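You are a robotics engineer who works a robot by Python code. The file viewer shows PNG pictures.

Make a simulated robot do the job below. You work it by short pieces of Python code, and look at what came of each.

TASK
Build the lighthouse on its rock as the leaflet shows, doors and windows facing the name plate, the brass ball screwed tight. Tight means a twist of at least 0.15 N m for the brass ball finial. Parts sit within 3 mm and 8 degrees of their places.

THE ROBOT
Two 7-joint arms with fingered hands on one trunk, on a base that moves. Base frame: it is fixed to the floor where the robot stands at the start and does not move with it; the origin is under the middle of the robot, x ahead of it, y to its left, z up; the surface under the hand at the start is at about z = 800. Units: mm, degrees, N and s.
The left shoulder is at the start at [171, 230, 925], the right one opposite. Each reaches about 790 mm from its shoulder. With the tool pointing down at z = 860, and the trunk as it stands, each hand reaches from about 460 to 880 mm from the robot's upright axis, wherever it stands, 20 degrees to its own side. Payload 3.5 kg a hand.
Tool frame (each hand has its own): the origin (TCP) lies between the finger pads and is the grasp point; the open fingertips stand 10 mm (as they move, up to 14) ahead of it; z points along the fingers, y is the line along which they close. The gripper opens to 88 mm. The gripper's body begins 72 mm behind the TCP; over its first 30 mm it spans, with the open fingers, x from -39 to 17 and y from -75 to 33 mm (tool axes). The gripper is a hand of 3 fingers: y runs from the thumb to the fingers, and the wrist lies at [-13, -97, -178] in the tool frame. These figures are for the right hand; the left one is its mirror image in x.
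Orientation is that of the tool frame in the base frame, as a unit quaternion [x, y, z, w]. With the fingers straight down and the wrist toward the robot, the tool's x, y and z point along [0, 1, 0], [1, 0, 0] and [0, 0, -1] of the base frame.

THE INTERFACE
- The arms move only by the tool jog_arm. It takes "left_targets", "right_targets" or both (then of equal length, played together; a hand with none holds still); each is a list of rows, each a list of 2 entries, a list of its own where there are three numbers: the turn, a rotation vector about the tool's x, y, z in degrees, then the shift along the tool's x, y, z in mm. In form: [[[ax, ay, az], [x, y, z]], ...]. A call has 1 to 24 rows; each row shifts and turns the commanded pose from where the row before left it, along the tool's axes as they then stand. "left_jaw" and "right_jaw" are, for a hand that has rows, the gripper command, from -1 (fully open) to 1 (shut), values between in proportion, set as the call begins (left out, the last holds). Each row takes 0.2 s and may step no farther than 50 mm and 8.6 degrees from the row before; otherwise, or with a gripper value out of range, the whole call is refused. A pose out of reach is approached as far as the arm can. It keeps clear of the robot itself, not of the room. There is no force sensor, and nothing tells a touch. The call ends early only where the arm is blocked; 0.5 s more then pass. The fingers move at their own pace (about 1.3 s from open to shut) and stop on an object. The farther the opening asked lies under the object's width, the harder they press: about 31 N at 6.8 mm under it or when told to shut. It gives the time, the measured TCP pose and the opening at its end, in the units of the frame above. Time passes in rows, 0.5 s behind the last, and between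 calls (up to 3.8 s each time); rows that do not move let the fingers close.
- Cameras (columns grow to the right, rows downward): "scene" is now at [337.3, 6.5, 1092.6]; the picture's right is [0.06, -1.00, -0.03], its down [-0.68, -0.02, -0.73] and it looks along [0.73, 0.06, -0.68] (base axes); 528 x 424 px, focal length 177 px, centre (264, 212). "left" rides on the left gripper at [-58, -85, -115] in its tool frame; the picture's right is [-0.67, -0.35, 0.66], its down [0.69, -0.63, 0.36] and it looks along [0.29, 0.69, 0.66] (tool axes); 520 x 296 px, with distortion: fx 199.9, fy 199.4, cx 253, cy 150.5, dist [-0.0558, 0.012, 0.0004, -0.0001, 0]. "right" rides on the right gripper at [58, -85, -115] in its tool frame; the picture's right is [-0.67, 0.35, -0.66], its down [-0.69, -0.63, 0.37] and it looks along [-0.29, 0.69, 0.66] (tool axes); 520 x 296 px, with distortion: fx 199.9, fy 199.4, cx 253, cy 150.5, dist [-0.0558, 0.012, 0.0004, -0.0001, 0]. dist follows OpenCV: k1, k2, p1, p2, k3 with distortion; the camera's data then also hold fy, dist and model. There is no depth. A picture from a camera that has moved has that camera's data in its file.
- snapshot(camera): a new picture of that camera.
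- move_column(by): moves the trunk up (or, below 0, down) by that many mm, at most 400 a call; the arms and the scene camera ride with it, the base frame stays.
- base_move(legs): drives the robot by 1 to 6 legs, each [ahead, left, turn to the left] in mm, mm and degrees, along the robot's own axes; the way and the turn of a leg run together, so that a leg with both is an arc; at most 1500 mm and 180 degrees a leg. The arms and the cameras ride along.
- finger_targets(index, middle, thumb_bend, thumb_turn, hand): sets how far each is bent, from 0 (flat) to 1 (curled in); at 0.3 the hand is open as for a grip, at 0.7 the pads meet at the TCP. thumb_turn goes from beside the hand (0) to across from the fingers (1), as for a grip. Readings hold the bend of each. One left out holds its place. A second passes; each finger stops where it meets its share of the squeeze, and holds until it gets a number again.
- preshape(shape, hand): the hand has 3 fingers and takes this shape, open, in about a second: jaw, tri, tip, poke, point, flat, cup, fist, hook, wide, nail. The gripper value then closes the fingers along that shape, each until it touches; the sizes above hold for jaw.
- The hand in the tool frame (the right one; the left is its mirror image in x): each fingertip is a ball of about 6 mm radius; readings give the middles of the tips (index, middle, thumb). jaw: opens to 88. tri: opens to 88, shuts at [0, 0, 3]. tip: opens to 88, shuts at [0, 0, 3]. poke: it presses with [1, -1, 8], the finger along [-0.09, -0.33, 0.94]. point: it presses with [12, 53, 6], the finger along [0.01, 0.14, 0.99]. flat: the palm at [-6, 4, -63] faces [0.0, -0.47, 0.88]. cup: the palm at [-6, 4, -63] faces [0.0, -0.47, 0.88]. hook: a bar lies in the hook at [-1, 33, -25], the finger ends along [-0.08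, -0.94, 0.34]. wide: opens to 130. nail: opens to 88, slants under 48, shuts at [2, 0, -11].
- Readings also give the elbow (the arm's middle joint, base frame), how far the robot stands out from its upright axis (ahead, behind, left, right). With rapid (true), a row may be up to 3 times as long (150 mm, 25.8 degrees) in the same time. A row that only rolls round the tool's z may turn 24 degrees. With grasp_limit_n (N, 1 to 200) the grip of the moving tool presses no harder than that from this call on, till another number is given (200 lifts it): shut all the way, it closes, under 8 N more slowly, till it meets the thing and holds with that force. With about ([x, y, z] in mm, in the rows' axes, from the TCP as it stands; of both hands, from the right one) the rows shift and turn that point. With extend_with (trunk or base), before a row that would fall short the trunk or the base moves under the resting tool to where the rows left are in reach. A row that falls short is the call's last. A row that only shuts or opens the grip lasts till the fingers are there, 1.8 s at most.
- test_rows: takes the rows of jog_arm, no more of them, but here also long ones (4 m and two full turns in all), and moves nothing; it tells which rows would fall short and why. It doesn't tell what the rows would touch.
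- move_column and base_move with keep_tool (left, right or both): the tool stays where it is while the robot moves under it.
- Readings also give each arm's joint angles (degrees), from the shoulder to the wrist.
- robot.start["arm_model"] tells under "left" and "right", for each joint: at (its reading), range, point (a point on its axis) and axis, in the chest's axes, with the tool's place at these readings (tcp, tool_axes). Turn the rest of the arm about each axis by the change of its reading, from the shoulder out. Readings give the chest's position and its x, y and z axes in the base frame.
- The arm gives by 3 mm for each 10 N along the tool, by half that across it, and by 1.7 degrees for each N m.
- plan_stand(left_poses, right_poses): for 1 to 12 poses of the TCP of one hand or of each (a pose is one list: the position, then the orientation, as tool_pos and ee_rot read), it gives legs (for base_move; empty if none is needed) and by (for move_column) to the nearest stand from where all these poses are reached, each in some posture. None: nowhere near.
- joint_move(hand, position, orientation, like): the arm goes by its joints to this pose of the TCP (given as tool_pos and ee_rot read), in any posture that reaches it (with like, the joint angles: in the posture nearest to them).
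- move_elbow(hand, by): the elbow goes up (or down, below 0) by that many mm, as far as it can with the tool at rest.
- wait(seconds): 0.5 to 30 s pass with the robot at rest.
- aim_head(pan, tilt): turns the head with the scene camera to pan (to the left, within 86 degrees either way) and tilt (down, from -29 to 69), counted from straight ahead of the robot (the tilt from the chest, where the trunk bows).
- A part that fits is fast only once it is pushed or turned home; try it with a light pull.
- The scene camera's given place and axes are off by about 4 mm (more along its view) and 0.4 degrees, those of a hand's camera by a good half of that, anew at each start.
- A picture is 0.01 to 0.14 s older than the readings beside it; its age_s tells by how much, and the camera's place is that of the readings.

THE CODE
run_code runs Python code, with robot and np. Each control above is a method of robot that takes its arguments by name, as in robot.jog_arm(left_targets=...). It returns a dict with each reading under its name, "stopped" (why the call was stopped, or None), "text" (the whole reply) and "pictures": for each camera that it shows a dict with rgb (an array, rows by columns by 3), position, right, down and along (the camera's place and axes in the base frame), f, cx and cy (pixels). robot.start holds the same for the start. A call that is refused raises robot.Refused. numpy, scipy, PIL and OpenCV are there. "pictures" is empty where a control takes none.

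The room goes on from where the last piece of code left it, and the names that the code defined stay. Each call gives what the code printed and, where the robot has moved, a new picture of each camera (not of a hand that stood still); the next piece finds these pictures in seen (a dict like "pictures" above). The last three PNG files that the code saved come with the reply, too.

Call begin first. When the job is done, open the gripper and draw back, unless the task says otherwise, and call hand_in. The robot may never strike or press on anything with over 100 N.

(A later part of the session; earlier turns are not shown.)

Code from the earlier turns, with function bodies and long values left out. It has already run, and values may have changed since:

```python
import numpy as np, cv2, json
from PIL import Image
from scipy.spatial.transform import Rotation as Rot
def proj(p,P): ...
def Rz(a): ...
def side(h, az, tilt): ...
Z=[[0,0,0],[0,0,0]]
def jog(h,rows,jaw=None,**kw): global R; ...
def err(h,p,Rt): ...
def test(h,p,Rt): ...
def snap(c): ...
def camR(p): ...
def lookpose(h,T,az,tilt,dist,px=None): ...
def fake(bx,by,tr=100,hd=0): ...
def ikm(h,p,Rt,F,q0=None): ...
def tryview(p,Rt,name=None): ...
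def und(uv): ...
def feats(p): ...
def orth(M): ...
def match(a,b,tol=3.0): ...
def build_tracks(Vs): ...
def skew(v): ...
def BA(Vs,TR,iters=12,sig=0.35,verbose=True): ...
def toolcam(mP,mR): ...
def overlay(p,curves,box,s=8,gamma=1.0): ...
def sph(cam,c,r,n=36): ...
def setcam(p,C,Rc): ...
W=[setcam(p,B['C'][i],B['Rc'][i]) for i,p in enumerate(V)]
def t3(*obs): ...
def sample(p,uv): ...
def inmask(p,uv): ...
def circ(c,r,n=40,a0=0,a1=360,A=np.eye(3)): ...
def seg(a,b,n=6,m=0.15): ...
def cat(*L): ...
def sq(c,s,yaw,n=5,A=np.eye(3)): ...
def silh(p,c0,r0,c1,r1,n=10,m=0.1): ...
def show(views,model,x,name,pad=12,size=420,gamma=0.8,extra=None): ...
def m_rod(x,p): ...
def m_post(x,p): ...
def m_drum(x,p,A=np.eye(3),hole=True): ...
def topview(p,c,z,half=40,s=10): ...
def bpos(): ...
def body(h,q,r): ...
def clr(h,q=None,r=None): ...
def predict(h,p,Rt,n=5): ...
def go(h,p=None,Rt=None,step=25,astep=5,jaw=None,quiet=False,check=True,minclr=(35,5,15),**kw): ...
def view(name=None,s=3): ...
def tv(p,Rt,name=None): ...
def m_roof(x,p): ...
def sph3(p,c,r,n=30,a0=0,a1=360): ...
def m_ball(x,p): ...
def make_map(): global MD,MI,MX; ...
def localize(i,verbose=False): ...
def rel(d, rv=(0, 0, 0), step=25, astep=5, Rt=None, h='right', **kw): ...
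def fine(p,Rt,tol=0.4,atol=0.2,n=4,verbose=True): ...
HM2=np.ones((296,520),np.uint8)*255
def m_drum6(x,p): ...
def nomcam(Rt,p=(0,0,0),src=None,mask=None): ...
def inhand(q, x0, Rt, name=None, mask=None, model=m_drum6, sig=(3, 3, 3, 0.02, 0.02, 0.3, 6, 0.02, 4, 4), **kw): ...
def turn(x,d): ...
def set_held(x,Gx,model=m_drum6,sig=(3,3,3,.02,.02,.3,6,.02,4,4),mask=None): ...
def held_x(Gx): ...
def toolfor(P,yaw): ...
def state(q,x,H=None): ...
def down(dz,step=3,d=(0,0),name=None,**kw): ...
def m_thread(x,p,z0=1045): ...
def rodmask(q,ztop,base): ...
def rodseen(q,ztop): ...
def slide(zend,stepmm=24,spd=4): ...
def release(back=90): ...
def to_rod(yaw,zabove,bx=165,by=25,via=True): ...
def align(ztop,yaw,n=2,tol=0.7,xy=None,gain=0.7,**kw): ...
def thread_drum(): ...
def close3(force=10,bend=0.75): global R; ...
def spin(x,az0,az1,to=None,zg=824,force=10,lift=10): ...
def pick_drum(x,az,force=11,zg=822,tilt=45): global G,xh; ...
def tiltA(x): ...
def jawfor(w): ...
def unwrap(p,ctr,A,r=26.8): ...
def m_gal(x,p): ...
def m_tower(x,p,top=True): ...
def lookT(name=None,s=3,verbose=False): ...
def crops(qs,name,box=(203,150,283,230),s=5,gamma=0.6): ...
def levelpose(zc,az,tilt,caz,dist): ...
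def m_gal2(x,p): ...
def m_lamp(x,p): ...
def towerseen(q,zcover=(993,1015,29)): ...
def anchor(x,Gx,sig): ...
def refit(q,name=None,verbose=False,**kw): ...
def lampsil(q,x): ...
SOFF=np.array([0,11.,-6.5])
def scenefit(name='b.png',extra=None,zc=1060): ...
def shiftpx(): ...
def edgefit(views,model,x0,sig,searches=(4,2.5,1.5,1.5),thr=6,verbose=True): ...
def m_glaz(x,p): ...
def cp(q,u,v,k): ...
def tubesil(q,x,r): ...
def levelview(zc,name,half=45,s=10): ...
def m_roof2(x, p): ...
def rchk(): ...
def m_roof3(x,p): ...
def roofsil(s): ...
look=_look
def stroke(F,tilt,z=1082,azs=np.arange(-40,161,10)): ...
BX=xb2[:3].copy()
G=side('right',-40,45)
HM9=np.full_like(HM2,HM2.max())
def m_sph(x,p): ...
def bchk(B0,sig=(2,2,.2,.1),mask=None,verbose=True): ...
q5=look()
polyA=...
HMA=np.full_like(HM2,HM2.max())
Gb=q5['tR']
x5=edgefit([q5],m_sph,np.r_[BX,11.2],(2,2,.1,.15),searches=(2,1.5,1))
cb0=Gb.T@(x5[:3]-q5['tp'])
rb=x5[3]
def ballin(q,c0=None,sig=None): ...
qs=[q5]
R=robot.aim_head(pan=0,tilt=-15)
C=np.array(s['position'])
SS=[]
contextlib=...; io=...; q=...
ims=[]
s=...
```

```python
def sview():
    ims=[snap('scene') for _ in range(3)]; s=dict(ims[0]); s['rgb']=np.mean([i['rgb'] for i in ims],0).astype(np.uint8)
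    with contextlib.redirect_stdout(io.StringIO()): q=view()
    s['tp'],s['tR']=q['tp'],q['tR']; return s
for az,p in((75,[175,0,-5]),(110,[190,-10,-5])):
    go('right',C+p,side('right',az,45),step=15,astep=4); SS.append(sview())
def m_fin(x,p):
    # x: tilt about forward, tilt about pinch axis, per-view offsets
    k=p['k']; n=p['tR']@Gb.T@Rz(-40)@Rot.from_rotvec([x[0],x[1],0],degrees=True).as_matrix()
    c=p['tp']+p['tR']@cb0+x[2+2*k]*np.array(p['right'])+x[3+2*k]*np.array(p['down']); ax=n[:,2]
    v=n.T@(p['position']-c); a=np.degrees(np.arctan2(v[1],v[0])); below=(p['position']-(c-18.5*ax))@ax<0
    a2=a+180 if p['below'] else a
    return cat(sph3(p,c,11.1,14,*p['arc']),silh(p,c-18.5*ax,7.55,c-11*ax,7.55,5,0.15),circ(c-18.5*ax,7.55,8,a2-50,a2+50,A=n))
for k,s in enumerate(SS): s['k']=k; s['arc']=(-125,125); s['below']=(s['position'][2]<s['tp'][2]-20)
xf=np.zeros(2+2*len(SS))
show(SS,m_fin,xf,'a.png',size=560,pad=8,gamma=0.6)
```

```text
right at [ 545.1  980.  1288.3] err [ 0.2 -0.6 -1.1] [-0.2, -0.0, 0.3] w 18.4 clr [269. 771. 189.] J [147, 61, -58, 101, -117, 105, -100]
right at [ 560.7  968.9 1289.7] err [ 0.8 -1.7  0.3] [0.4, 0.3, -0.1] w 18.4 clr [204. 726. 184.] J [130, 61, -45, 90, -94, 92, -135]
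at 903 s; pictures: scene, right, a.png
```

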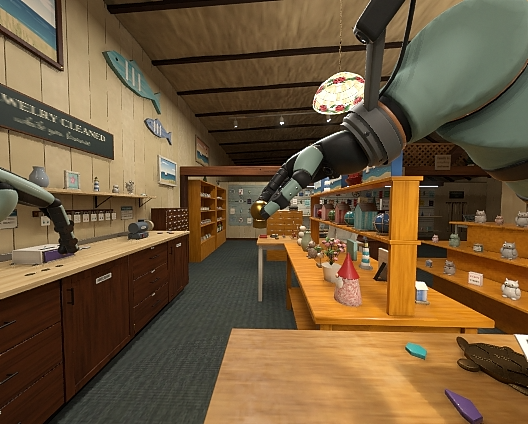

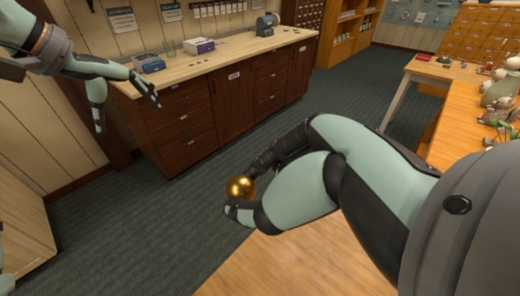

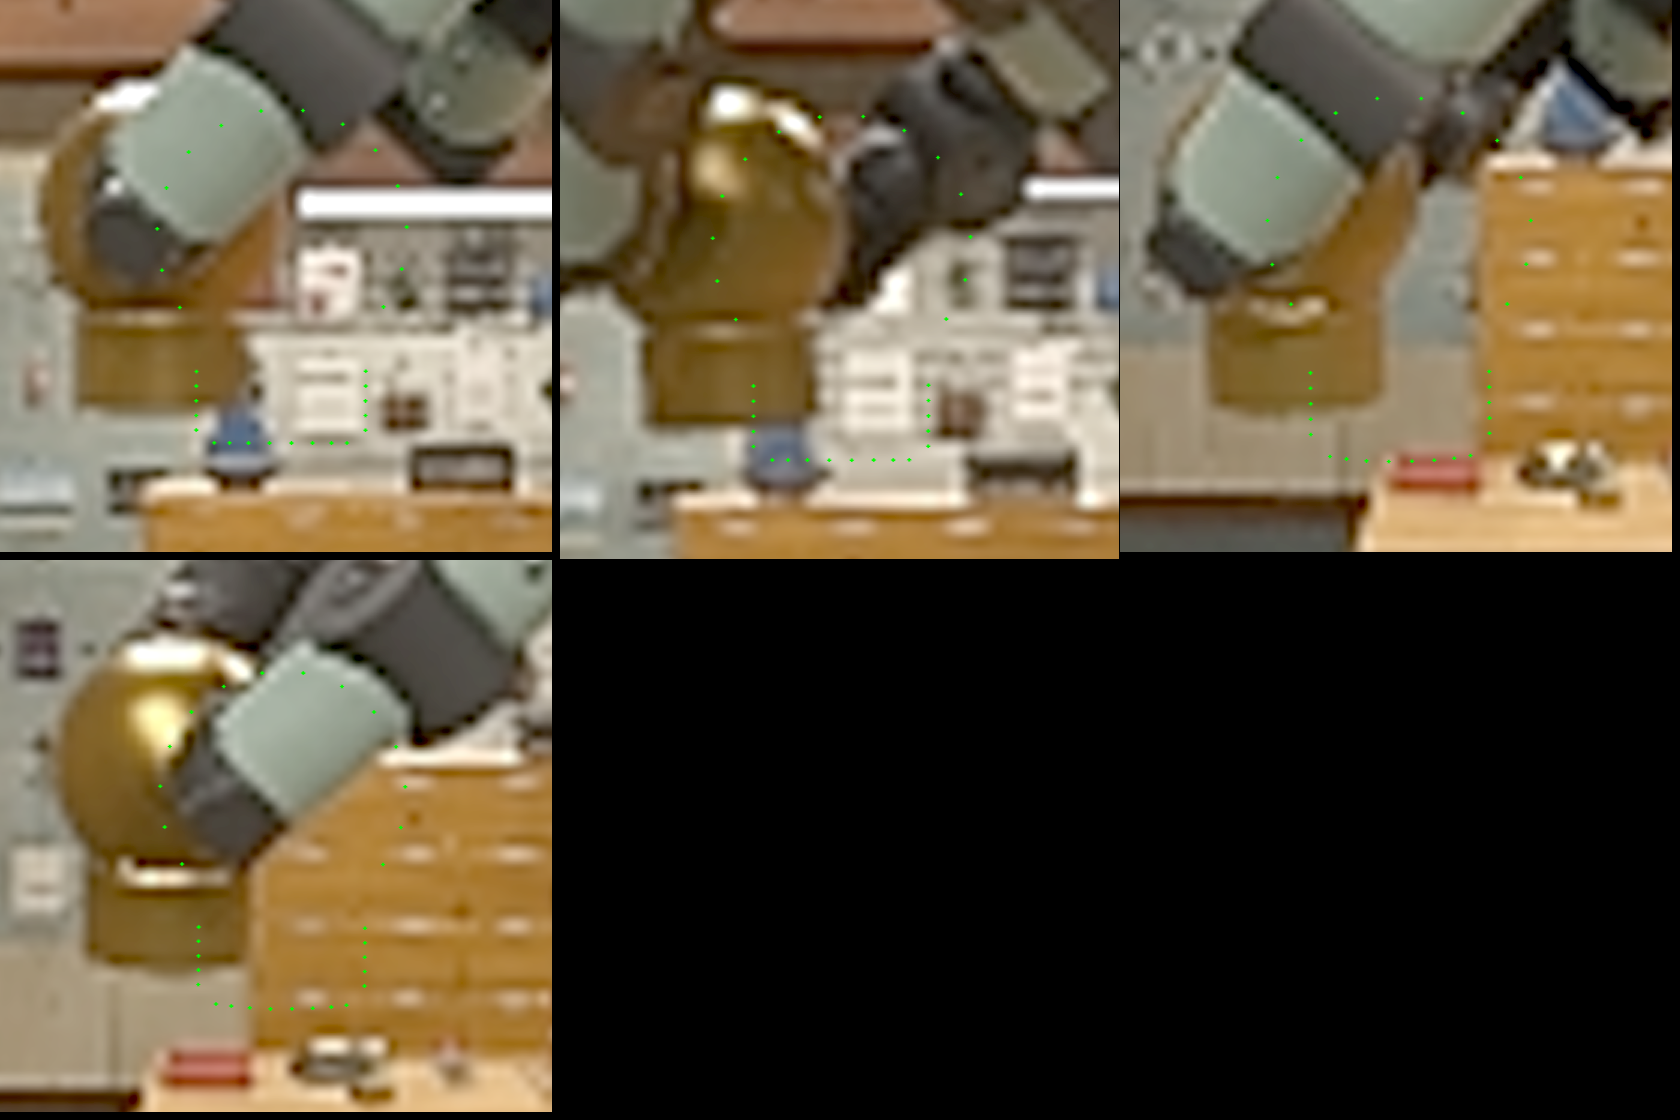

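```python
print(SOFF)
ARCS=[[(-125,-20),(95,125)],[(40,120)],[(75,130)],[(-125,-10)]]
def m_fin(x,p):
    k=p['k']; n=p['tR']@Gb.T@Rz(-40)@Rot.from_rotvec([x[0],x[1],0],degrees=True).as_matrix()
    c=p['tp']+p['tR']@cb0+x[2+2*k]*np.array(p['right'])+x[3+2*k]*np.array(p['down']); ax=n[:,2]
    v=n.T@(p['position']-c); a=np.degrees(np.arctan2(v[1],v[0]))
    a2=a+180 if p['below'] else a
    return cat(*[sph3(p,c,11.1,int((b-a_)/9),a_,b) for a_,b in ARCS[k]],silh(p,c-18.5*ax,7.4,c-11*ax,7.4,6,0.15),circ(c-18.5*ax,7.4,10,a2-50,a2+50,A=n))
xf0=np.r_[0,0,-10.3,-3,-9.6,-3.2,-8.8,-4,-10,-3.4]
xf=edgefit(SS,m_fin,xf0,[6,6]+[2]*8,searches=(1.5,1,0.8))
show(SS,m_fin,xf,'a.png',size=560,pad=6,gamma=0.6)
```

```text
[ 0.  11.  -6.5]
fit [ -3.51  -0.72 -10.83  -2.75 -10.28  -2.71  -9.05  -3.94  -9.88  -3.21] n [33, 29, 28, 33] medabs [0.16, 0.21, 0.18, 0.2]
at 903 s; pictures: a.png
```

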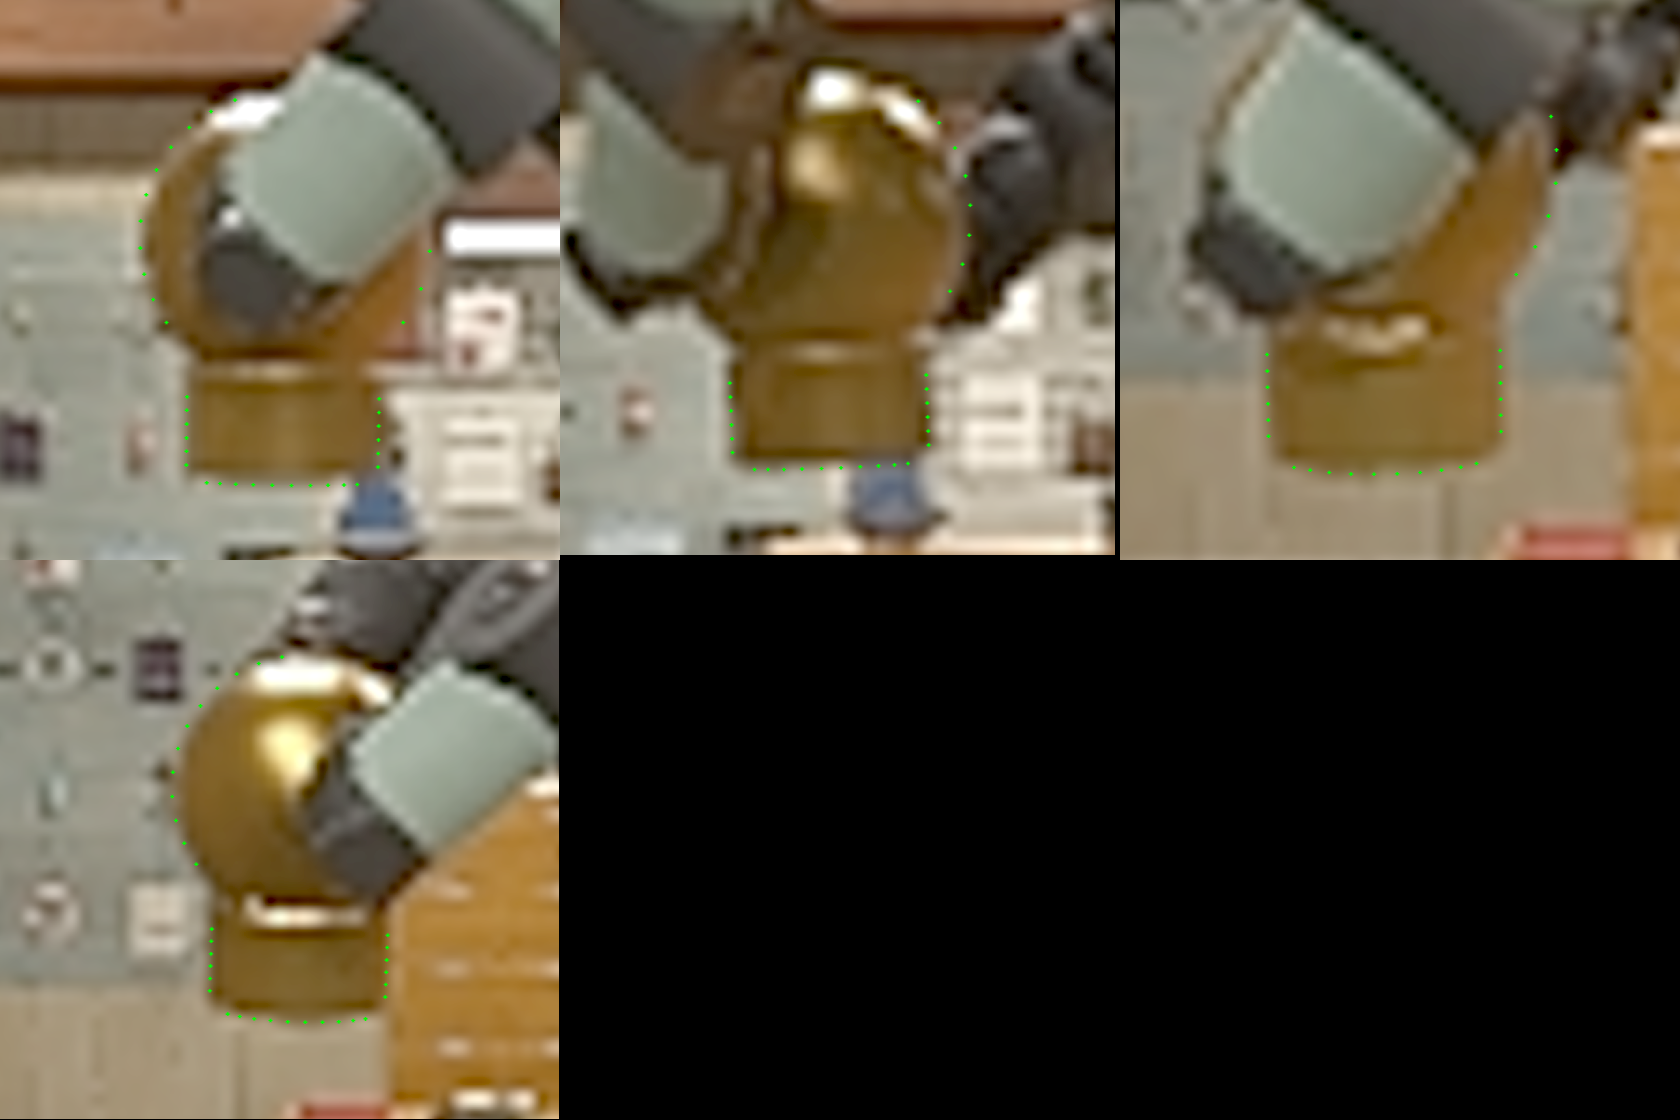

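```python
go('right',C+[200,-10,0],side('right',60,45),step=15,astep=4,quiet=True)
for az,p in((28,[215,20,-25]),(20,[225,30,-60])):
    go('right',C+p,side('right',az,45),step=15,astep=4); SS.append(sview())
for k,s in enumerate(SS): s['k']=k; s['below']=(s['position'][2]<s['tp'][2]-20)
ARCS+= [[(30,130)],[(30,130)]]
xf0=np.r_[xf,-10,-3.4,-10,-3.4]
xf2=edgefit(SS,m_fin,xf0,[6,6]+[2]*12,searches=(1.5,1,0.8))
show(SS[4:],m_fin,xf2,'a.png',size=800,pad=6,gamma=0.6)
```

```text
right at [ 585.3  999.9 1268.8] err [ 0.4 -0.7 -0.6] [-0.1, -0.1, 0.0] w 20.0 clr [358. 904. 195.] J [167, 41, -87, 87, -135, 133, -80]
right at [ 595.5 1009.7 1234.7] err [ 0.6 -0.9  0.3] [0.2, -0.1, -0.1] w 19.9 clr [358. 922. 194.] J [166, 35, -91, 86, -136, 137, -73]
fit [ -5.33  -1.13 -10.89  -2.89 -10.49  -2.82  -9.08  -4.    -9.65  -3.18 -10.4   -3.29 -10.59  -3.55] n [33, 30, 28, 34, 32, 28] medabs [0.12, 0.28, 0.16, 0.23, 0.26, 0.19]
at 909 s; pictures: scene, right, a.png
```

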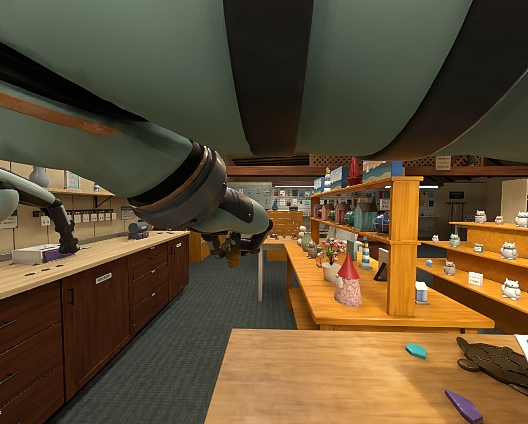

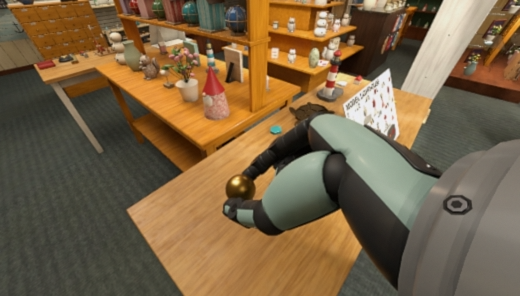

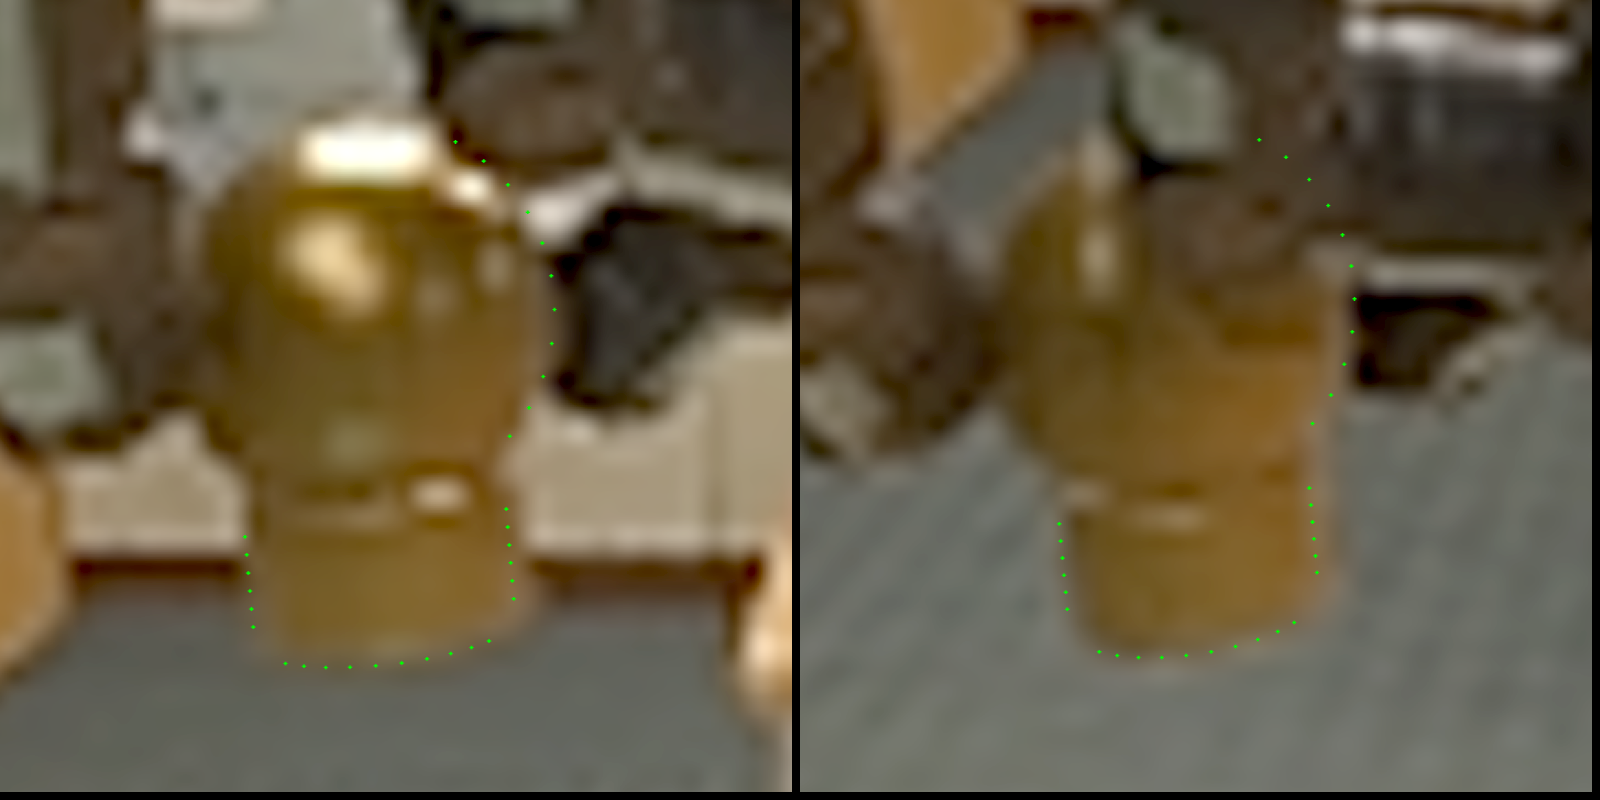

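```python
go('right',C+[215,20,-25],side('right',28,45),step=15,astep=4); SS.append(sview())
R=robot.wait(seconds=10); SS.append(sview())
ARCS=ARCS[:4]+[[(-125,-20),(60,125)],[(-130,-30),(90,125)],[(-125,-20),(60,125)],[(-125,-20),(60,125)]]
for k,s in enumerate(SS): s['k']=k; s['below']=(s['position'][2]<s['tp'][2]-20)
xf0=np.r_[-6,-1,xf2[2:],xf2[10:12],xf2[10:12]]
for k in (1,4,5,6,7):
    x=edgefit([SS[k]],m_fin,xf0,[6,.3]+[1.5]*16,searches=(1.2,1,0.8),verbose=False); print(k,x[:2],x[2+2*k:4+2*k])
xf3=edgefit(SS,m_fin,xf0,[6,6]+[1.5]*16,searches=(1.2,1,0.8))
show([SS[4],SS[6],SS[7]],m_fin,xf3,'a.png',size=560,pad=6,gamma=0.7)
print(ballin(W[-1]),R['right_fingertips'])
```

```text
right at [ 585.5 1001.7 1268.5] err [ 0.6  1.1 -0.9] [-0.5, -0.2, -0.2] w 19.9 clr [358. 905. 195.] J [167, 40, -87, 87, -136, 134, -80]
1 [-4.19 -0.88] [-10.37  -2.71]
4 [-7.25 -0.96] [-10.13  -3.28]
5 [-4.88 -1.  ] [-10.21  -3.38]
6 [-8.16 -0.98] [-9.88 -2.68]
7 [-11.4   -0.99] [-10.22  -1.94]
fit [ -5.36  -1.01 -10.93  -2.87 -10.5   -2.79  -9.09  -4.    -9.67  -3.2  -10.05  -3.3  -10.37  -3.36  -9.8   -2.7  -10.09  -2.1 ] n [33, 30, 28, 34, 39, 34, 37, 34] medabs [0.14, 0.34, 0.15, 0.25, 0.35, 0.29, 0.27, 0.19]
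[0.53 0.6  3.59] [[-0.4, 14.9, 2.8], [-7.5, -1.5, -49.2], [0.6, -14.4, 3.5]]
at 920 s; pictures: scene, right, a.png
```

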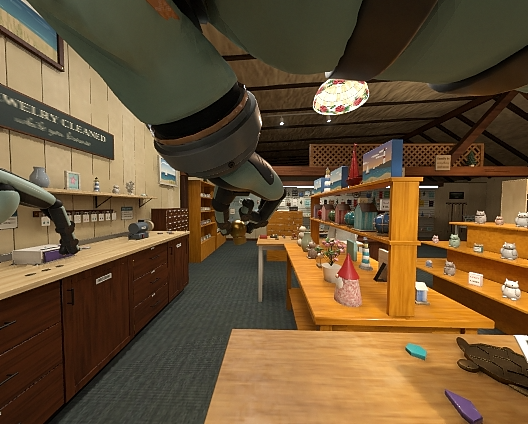

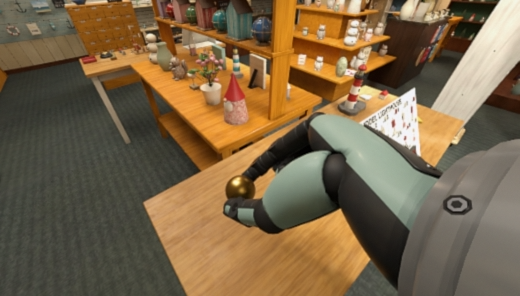

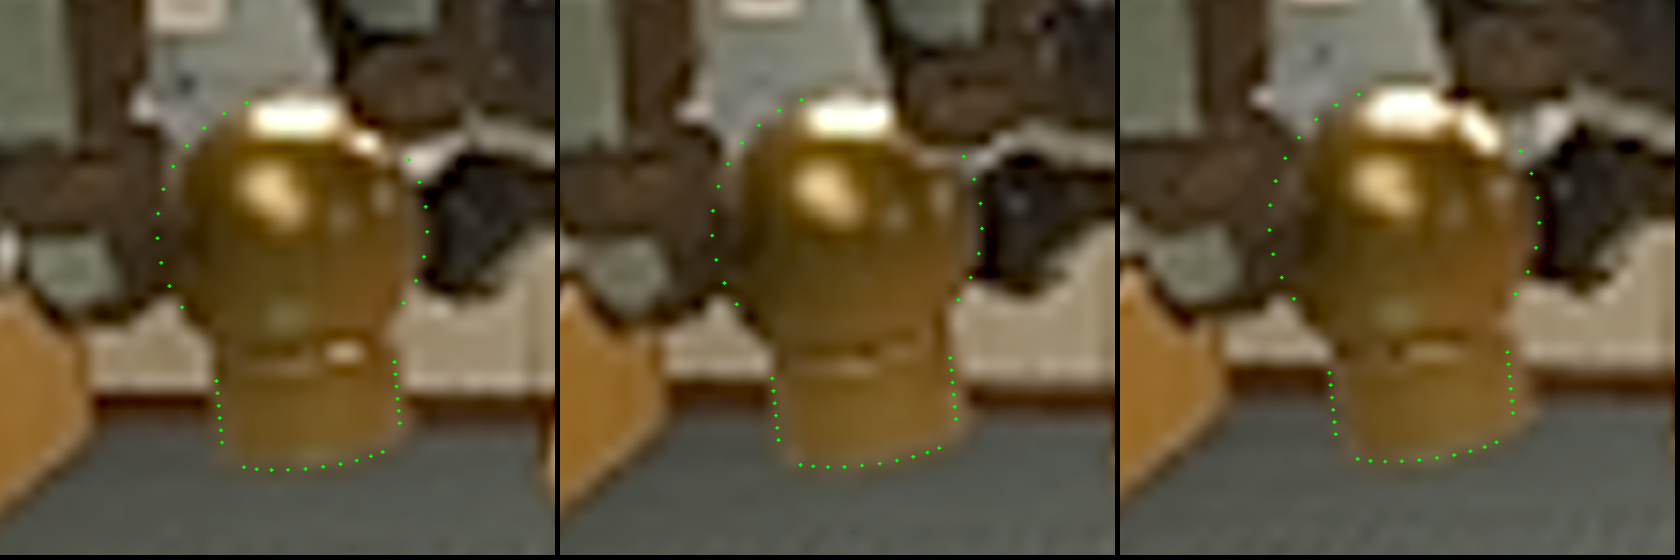

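```python
def upright(az,th,ph=-1): return Rz(az)@Rot.from_rotvec([th,ph,0],degrees=True).as_matrix().T@Rz(40)@Gb
Rt=upright(0,-13.5)
SP=np.array([730,820.])
cb=np.array([-0.4,1.3,4.7])
p=np.r_[SP,818.5]-Rt@cb
print(test('right',p+[0,0,12],Rt)[:60])
go('right',[680,900,1130],upright(10,-12),step=35,astep=5)
go('right',p+[0,0,14],Rt,step=35,astep=5)
q=look(); print(ballin(q),R['right_fingertips'],R['time'])
crops([q5,q],'a.png',(205,160,285,240),7)
```

```text
every row is in reach
right fingertips at the last pose, as 
right at [ 678.3  900.2 1130.8] err [-1.7  0.2  0.8] [0.3, 0.2, -0.0] w 17.6 clr [251. 782. 189.] J [144, 52, -86, 102, -142, 131, -56]
right at [728.1 822.5 835.9] err [ 1.08  2.08 -0.46] [-0.1, 0.2, -0.0] w 18.0 clr [144. 723.  65.] J [120, 48, -111, 109, -151, 101, -9]
[0.82 0.51 3.89] [[-0.4, 14.9, 2.8], [-7.5, -3.1, -45.5], [0.4, -14.9, 2.2]] 924.9
at 925 s; pictures: scene, right, a.png
```

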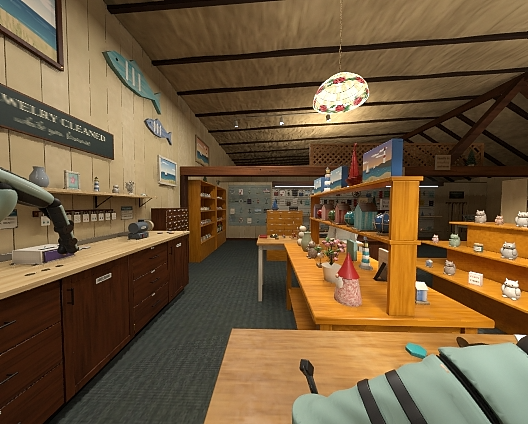

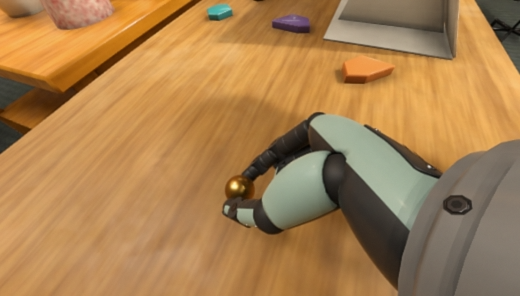

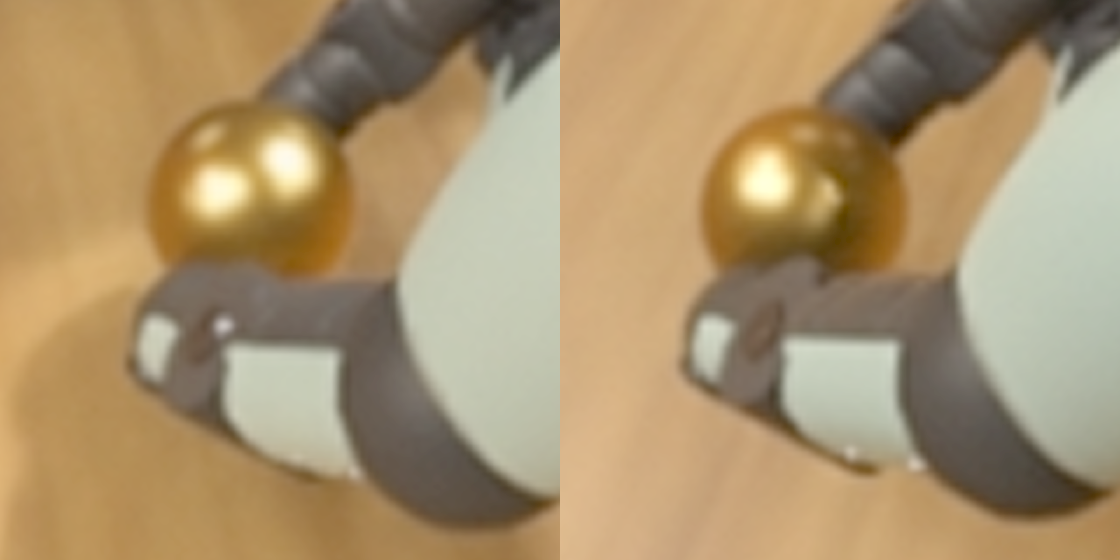

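```python
cb=np.array([0.1,1.0,4.4])
zc=(q['tp']+q['tR']@cb)[2]; print(zc)
rel([0,0,-(zc-821.5)],step=4,Rt=q['tR']); q1=look(); z1=(q1['tp']+q1['tR']@cb)[2]; print(z1,ballin(q1))
rel([0,0,-(z1-818.0)],step=1.5,Rt=q1['tR']); q2=look(); z2=(q2['tp']+q2['tR']@cb)[2]; print(z2,ballin(q2),R['right_fingertips'])
crops([q,q1,q2],'a.png',(205,160,285,240),6)
```

```text
832.8364311691971
822.2021417568012 [0.69 0.36 3.67]
818.0799634471964 [0.67 0.37 3.65] [[-0.4, 14.9, 2.8], [-6.9, -2.0, -45.9], [0.5, -15.0, 3.1]]
at 928 s; pictures: scene, right, a.png
```

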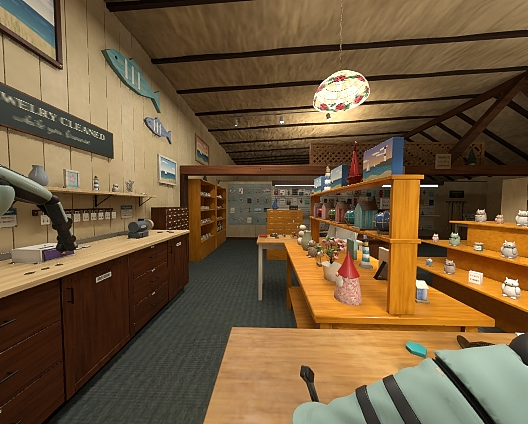

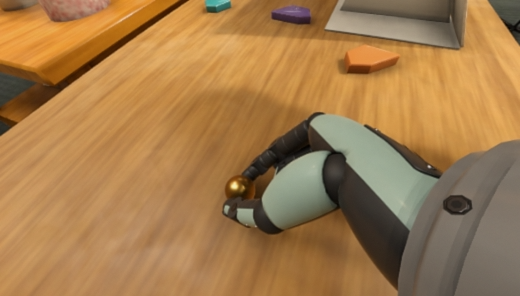

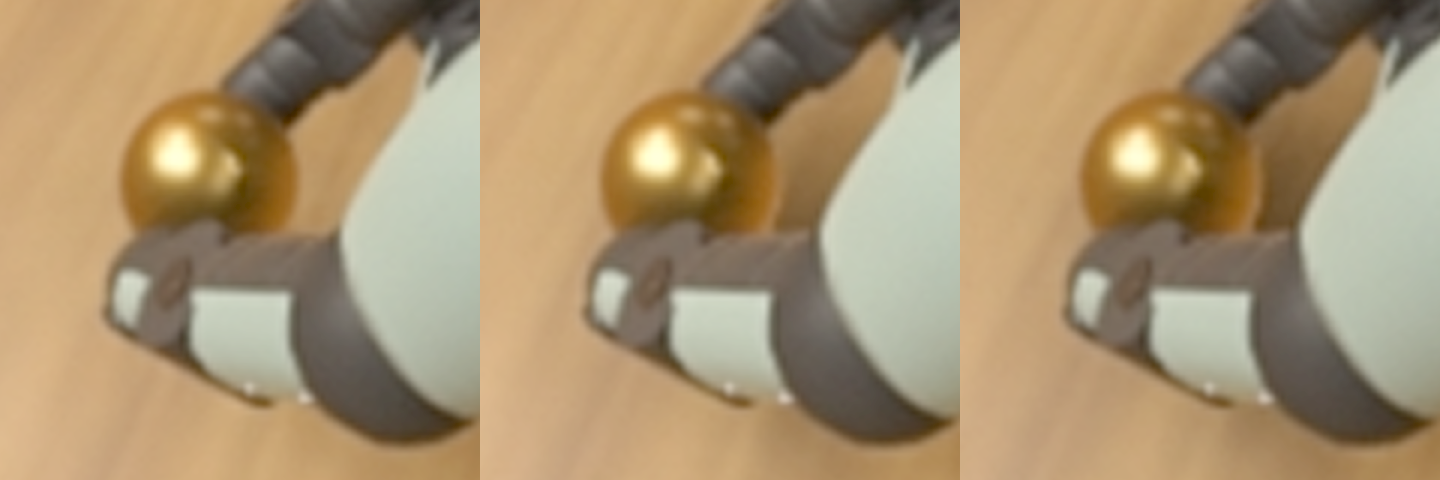

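```python
qs=[q2]; b0=ballin(q2)
for k in range(3):
    rel([0,0,-1.0],step=1.5,Rt=q1['tR']); q3=look(); b=ballin(q3); qs.append(q3); print((q3['tp']+q3['tR']@cb)[2],b,R['right_fingertips'])
    if np.linalg.norm(b-b0)>0.35: break
crops(qs,'a.png',(205,160,285,240),5)
```

```text
817.4414295335146 [0.67 0.41 3.64] [[-0.4, 14.9, 2.8], [-6.9, -2.0, -45.9], [0.5, -15.0, 3.1]]
815.9015671841534 [0.77 0.54 3.74] [[-0.4, 14.9, 2.8], [-6.9, -2.0, -45.9], [0.5, -15.0, 3.1]]
815.593711455125 [0.84 0.85 3.79] [[-0.4, 14.9, 2.8], [-6.9, -2.0, -45.9], [0.5, -15.0, 3.1]]
at 929 s; pictures: scene, a.png
```

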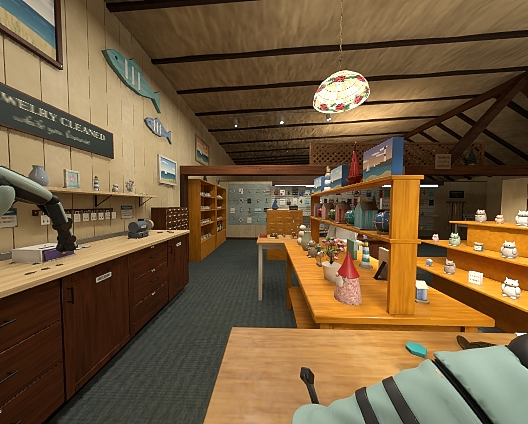

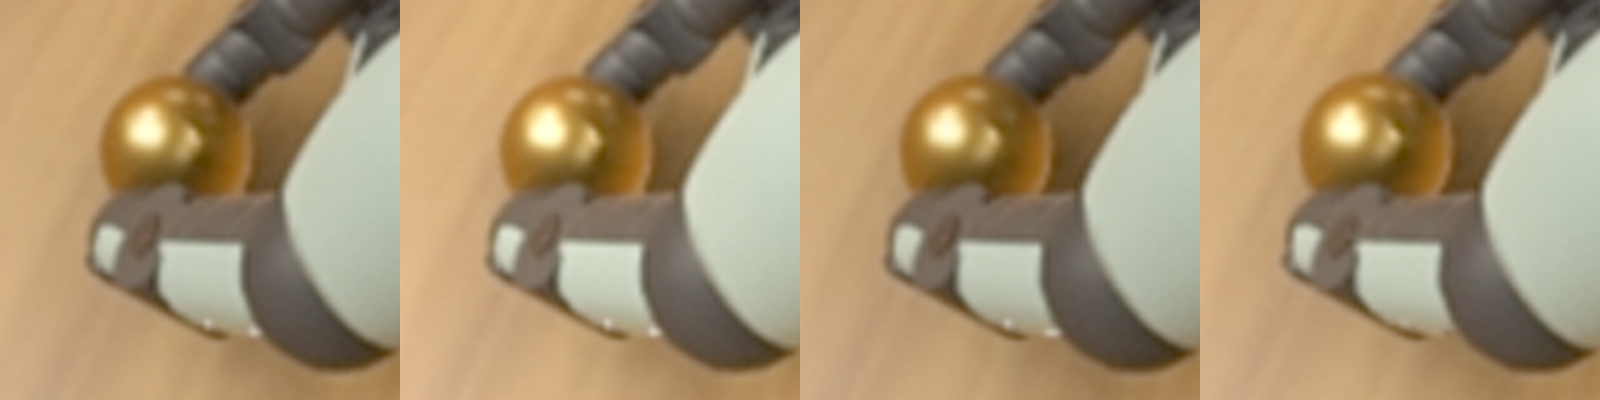

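```python
rel([0,0,0.4],Rt=q3['tR'])
jog('right',[Z,Z],jaw=jawfor(36)); qa=look(); print(R['right_gripper_width'])
jog('right',[Z],jaw=jawfor(60),grasp_limit_n=200); qb=look()
jog('right',[[[0,0,0],[0,0,-6]]]*5); qc=look()
crops([q3,qa,qb,qc],'a.png',(195,160,285,250),4)
```

```text
35.7
at 933 s; pictures: scene, right, a.png
```

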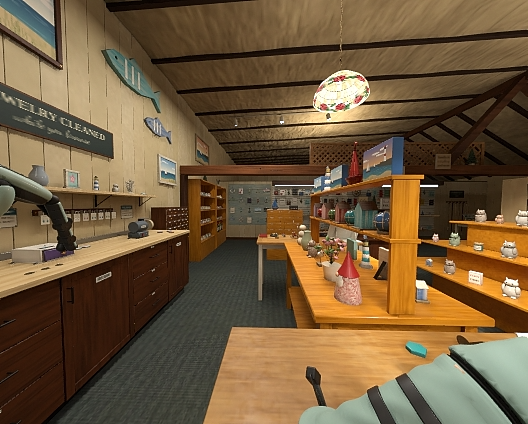

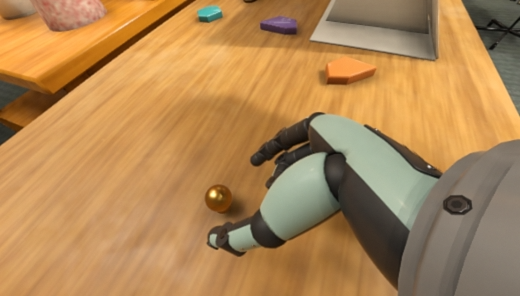

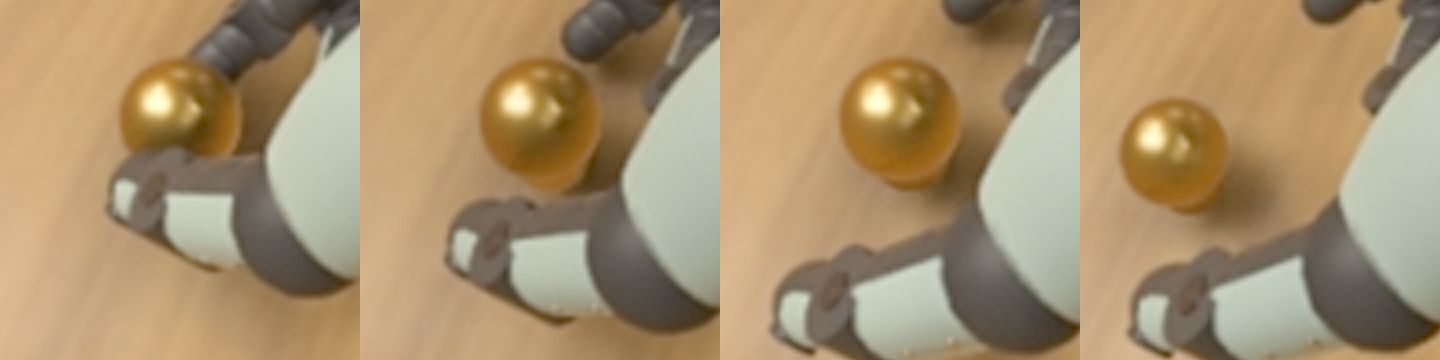

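```python
qs=[qb,qc]
for p,az,tl in(([700,880,850],-15,40),([700,830,870],10,50),([720,860,840],-20,40)):
    go('right',p,side('right',az,tl),quiet=True); qs.append(look(verbose=True))
for q in qs: q['mask']=HM2
B0=qb['tp']+qb['tR']@np.array([0.6,0.5,3.7]); print(B0)
xb3=edgefit(qs,m_sph,np.r_[B0,11.14],[3,3,3,.3],searches=(3,2,1.5,1))
show(qs,m_sph,xb3,'a.png',size=330,pad=10,gamma=0.6)
go('right',[715,830,880],side('right',-10,45),quiet=True)
for sh in('tri','jaw'):
    R=robot.preshape(shape=sh,hand='right')
    for w in(30,18):
        jog('right',[Z],jaw=jawfor(w)); jog('right',[Z]); print(sh,w,R['right_gripper_width'],R['right_fingertips'],R['right_bend'])
```

```text
loc n 32 near 9 d [-0.17 -0.27  0.15] [0.01 0.05 0.03] sd [0.41 0.36 0.35]
loc n 34 near 1 d [ 0.18 -0.06  0.45] [-0.   -0.    0.03] sd [0.4  0.34 0.35]
loc n 31 near 10 d [ 0.02 -0.03  0.26] [ 0.03 -0.05 -0.04] sd [0.39 0.36 0.34]
[729.67 821.42 815.79]
fit [729.36 821.9  818.16  11.26] n [35, 36, 34, 35, 36] medabs [0.16, 0.23, 0.22, 0.33, 0.34]
tri 30 28.7 [[6.8, 21.3, 3.0], [-7.2, 20.8, 2.9], [0.1, -22.2, 2.8]] [0.56, 0.57, 0.58, 1.0]
tri 18 17.4 [[6.8, 14.2, 3.8], [-7.2, 15.2, 2.9], [0.1, -14.4, 3.4]] [0.62, 0.62, 0.63, 1.0]
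jaw 30 29.2 [[5.1, 20.7, 4.5], [-9.0, 20.8, 3.3], [-1.5, -21.8, 1.8]] [0.56, 0.56, 0.58, 1.0]
jaw 18 19.3 [[4.9, 15.5, 2.4], [-8.4, 15.3, 2.7], [-0.5, -16.7, 2.0]] [0.62, 0.62, 0.61, 1.0]
at 948 s; pictures: scene, right, a.png
```

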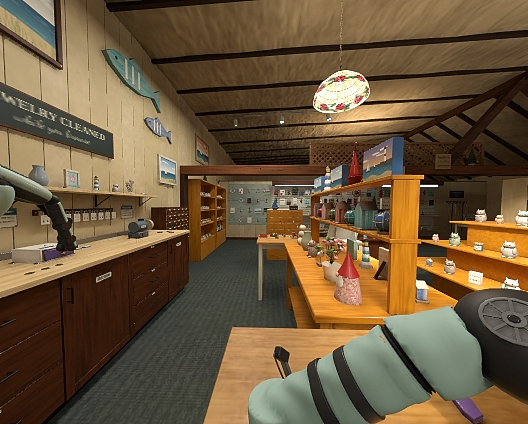

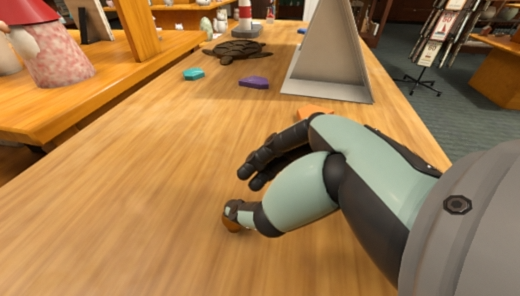

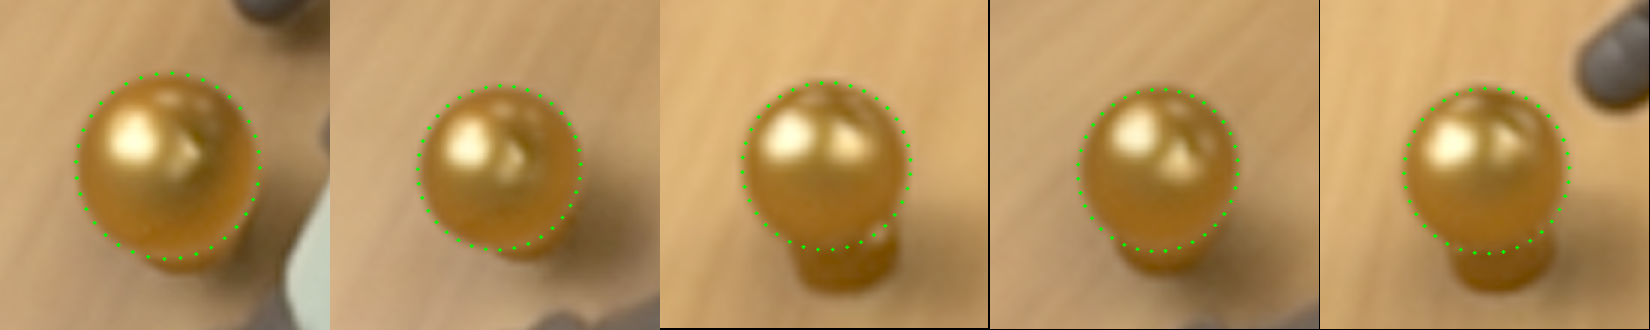

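```python
R=robot.preshape(shape='tri',hand='right'); jog('right',[Z],jaw=jawfor(30)); jog('right',[Z])
BX=xb3[:3].copy(); G=side('right',-15,45); PC=np.array([-0.2,1.1,3.1])
go('right',BX-G@PC+[0,0,22],G,step=10); qn=look()
HM9t=HM9.copy(); cv2.fillPoly(HM9t,[np.array([[236,172],[245,158],[262,150],[270,180],[256,190],[250,186],[247,179]])],0)
rel(BX+[0,0,8]-(qn['tp']+qn['tR']@PC),step=5,Rt=qn['tR']); q1,x,pc=bchk(BX,mask=HM9t)
rel(np.r_[0.8*(x[:2]-pc[:2]),0.85*(x[2]-pc[2])],step=3,Rt=q1['tR']); q2,x,pc=bchk(BX,mask=HM9t)
d=q2['tR'].T@(x[:3]-pc)
for k in range(4):
    if abs(d[1])<0.45 and np.linalg.norm(d)<0.8: break
    jog('right',[[[0,0,0],(0.65*d).tolist()]]); q2,x,pc=bchk(BX,mask=HM9t); d=q2['tR'].T@(x[:3]-pc)
show([q1,q2],m_sph,x,'a.png',size=700,pad=22,gamma=0.6); print(R['right_fingertips'])
```

```text
right at [728.6 824.5 842.6] err [0.94 1.   0.1 ] [0.1, -0.2, -0.0] w 29.0 clr [205. 795.  67.] J [127, 32, -120, 95, -140, 115, -12]
pinch [727.68 822.2  826.79] ball [729.88 821.63 818.16  11.11] d [ 2.19 -0.57 -8.64] in tool [-4.52  0.    7.7 ]
pinch [730.77 821.42 819.04] ball [729.06 822.01 818.2   11.34] d [-1.72  0.59 -0.84] in tool [-1.87 -0.13 -0.69]
pinch [729.29 821.24 818.56] ball [728.66 821.71 818.2   11.35] d [-0.63  0.47 -0.36] in tool [-0.77 -0.29 -0.26]
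pinch [728.32 822.31 818.41] ball [728.75 821.68 818.2   11.36] d [ 0.43 -0.63 -0.21] in tool [0.26 0.5  0.55]
pinch [730.38 821.63 818.48] ball [729.62 821.28 818.2   11.39] d [-0.76 -0.35 -0.28] in tool [-0.65  0.53 -0.26]
pinch [729.49 821.73 818.48] ball [729.84 821.16 818.21  11.39] d [ 0.35 -0.57 -0.27] in tool [0.15 0.47 0.53]
[[7.7, 20.4, 2.6], [-7.2, 20.9, 3.2], [0.7, -20.4, 1.8]]
at 956 s; pictures: scene, right, a.png
```

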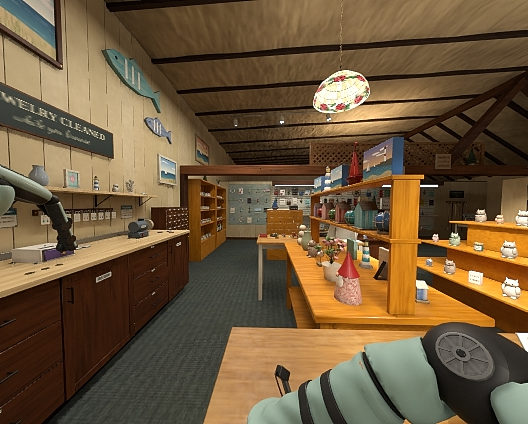

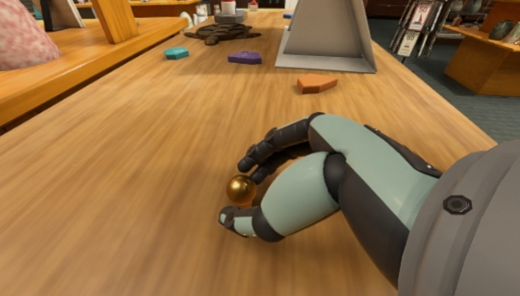

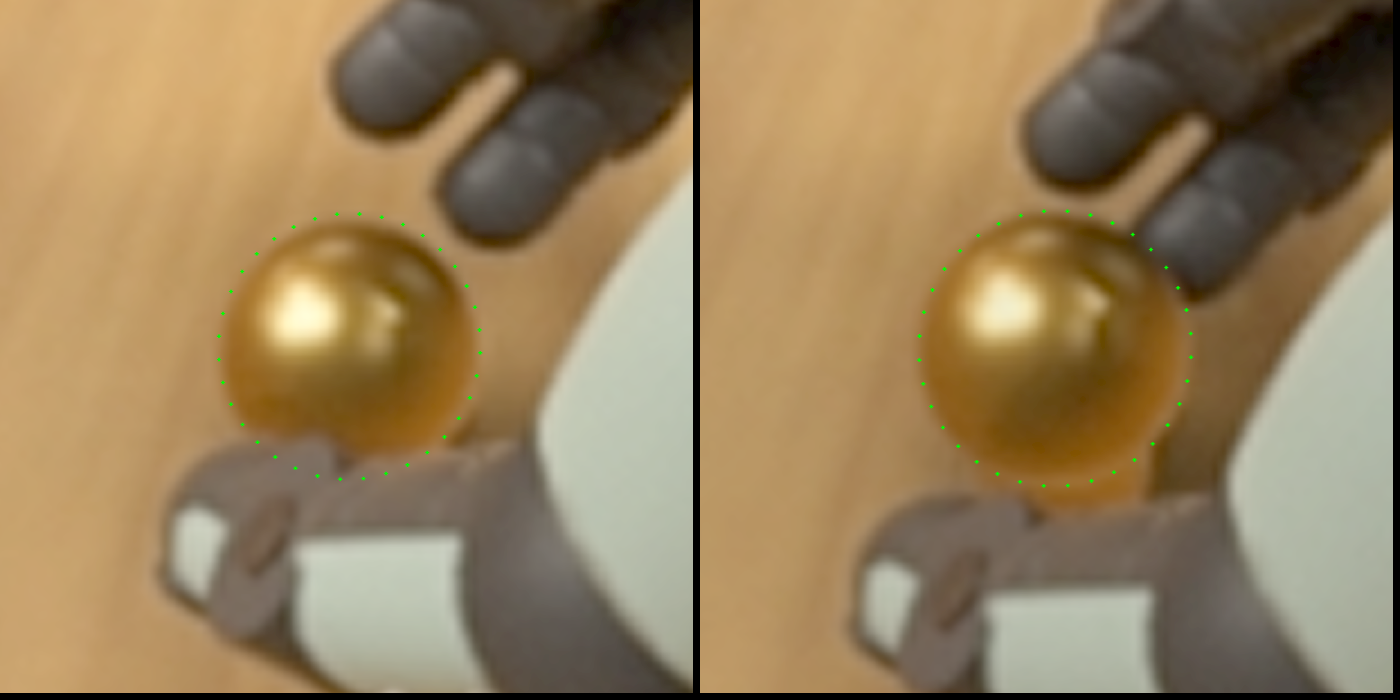

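```python
R=robot.jog_arm(right_targets=[Z,Z,Z],right_jaw=1,grasp_limit_n=7); jog('right',[Z])
print(R['right_gripper_width'],R['right_fingertips'],R['right_bend'],R['time'])
q5=look(); Gb=q5['tR']; AZ0=-15
HMB=HMA.copy(); cv2.fillPoly(HMB,[np.array([[234,173],[245,158],[262,150],[270,180],[258,192],[254,188],[250,177],[243,174]])],0)
HMA0=HMA; HMA=HMB
q5['mask']=HMA; x5=edgefit([q5],m_sph,np.r_[BX,11.3],(2,2,.1,.15),searches=(2,1.5,1)); cb0=Gb.T@(x5[:3]-q5['tp']); rb=x5[3]; print('ball in tool',cb0)
qs=[q2,q5]
for dz in(4,15):
    rel([0,0,dz],step=2.5,Rt=Gb); q=look(); qs.append(q); print(ballin(q),R['right_gripper_width'],R['right_fingertips'])
crops(qs,'a.png',(205,160,285,240),5)
```

```text
14.9 [[7.0, 12.6, 3.7], [-6.7, 12.9, 4.3], [-0.1, -15.8, 3.6]] [0.63, 0.64, 0.62, 1.0] 958.4
fit [730.42 822.65 818.17  11.34] n [18] medabs [0.15]
ball in tool [-0.01 -0.06  3.8 ]
[-0.16  0.07  3.62] 14.8 [[8.4, 13.2, 4.2], [-7.4, 12.7, 4.1], [0.0, -15.0, 2.2]]
[0.01 0.2  3.9 ] 14.8 [[8.4, 13.2, 4.2], [-7.4, 12.7, 4.1], [0.0, -15.0, 2.2]]
at 961 s; pictures: scene, right, a.png
```

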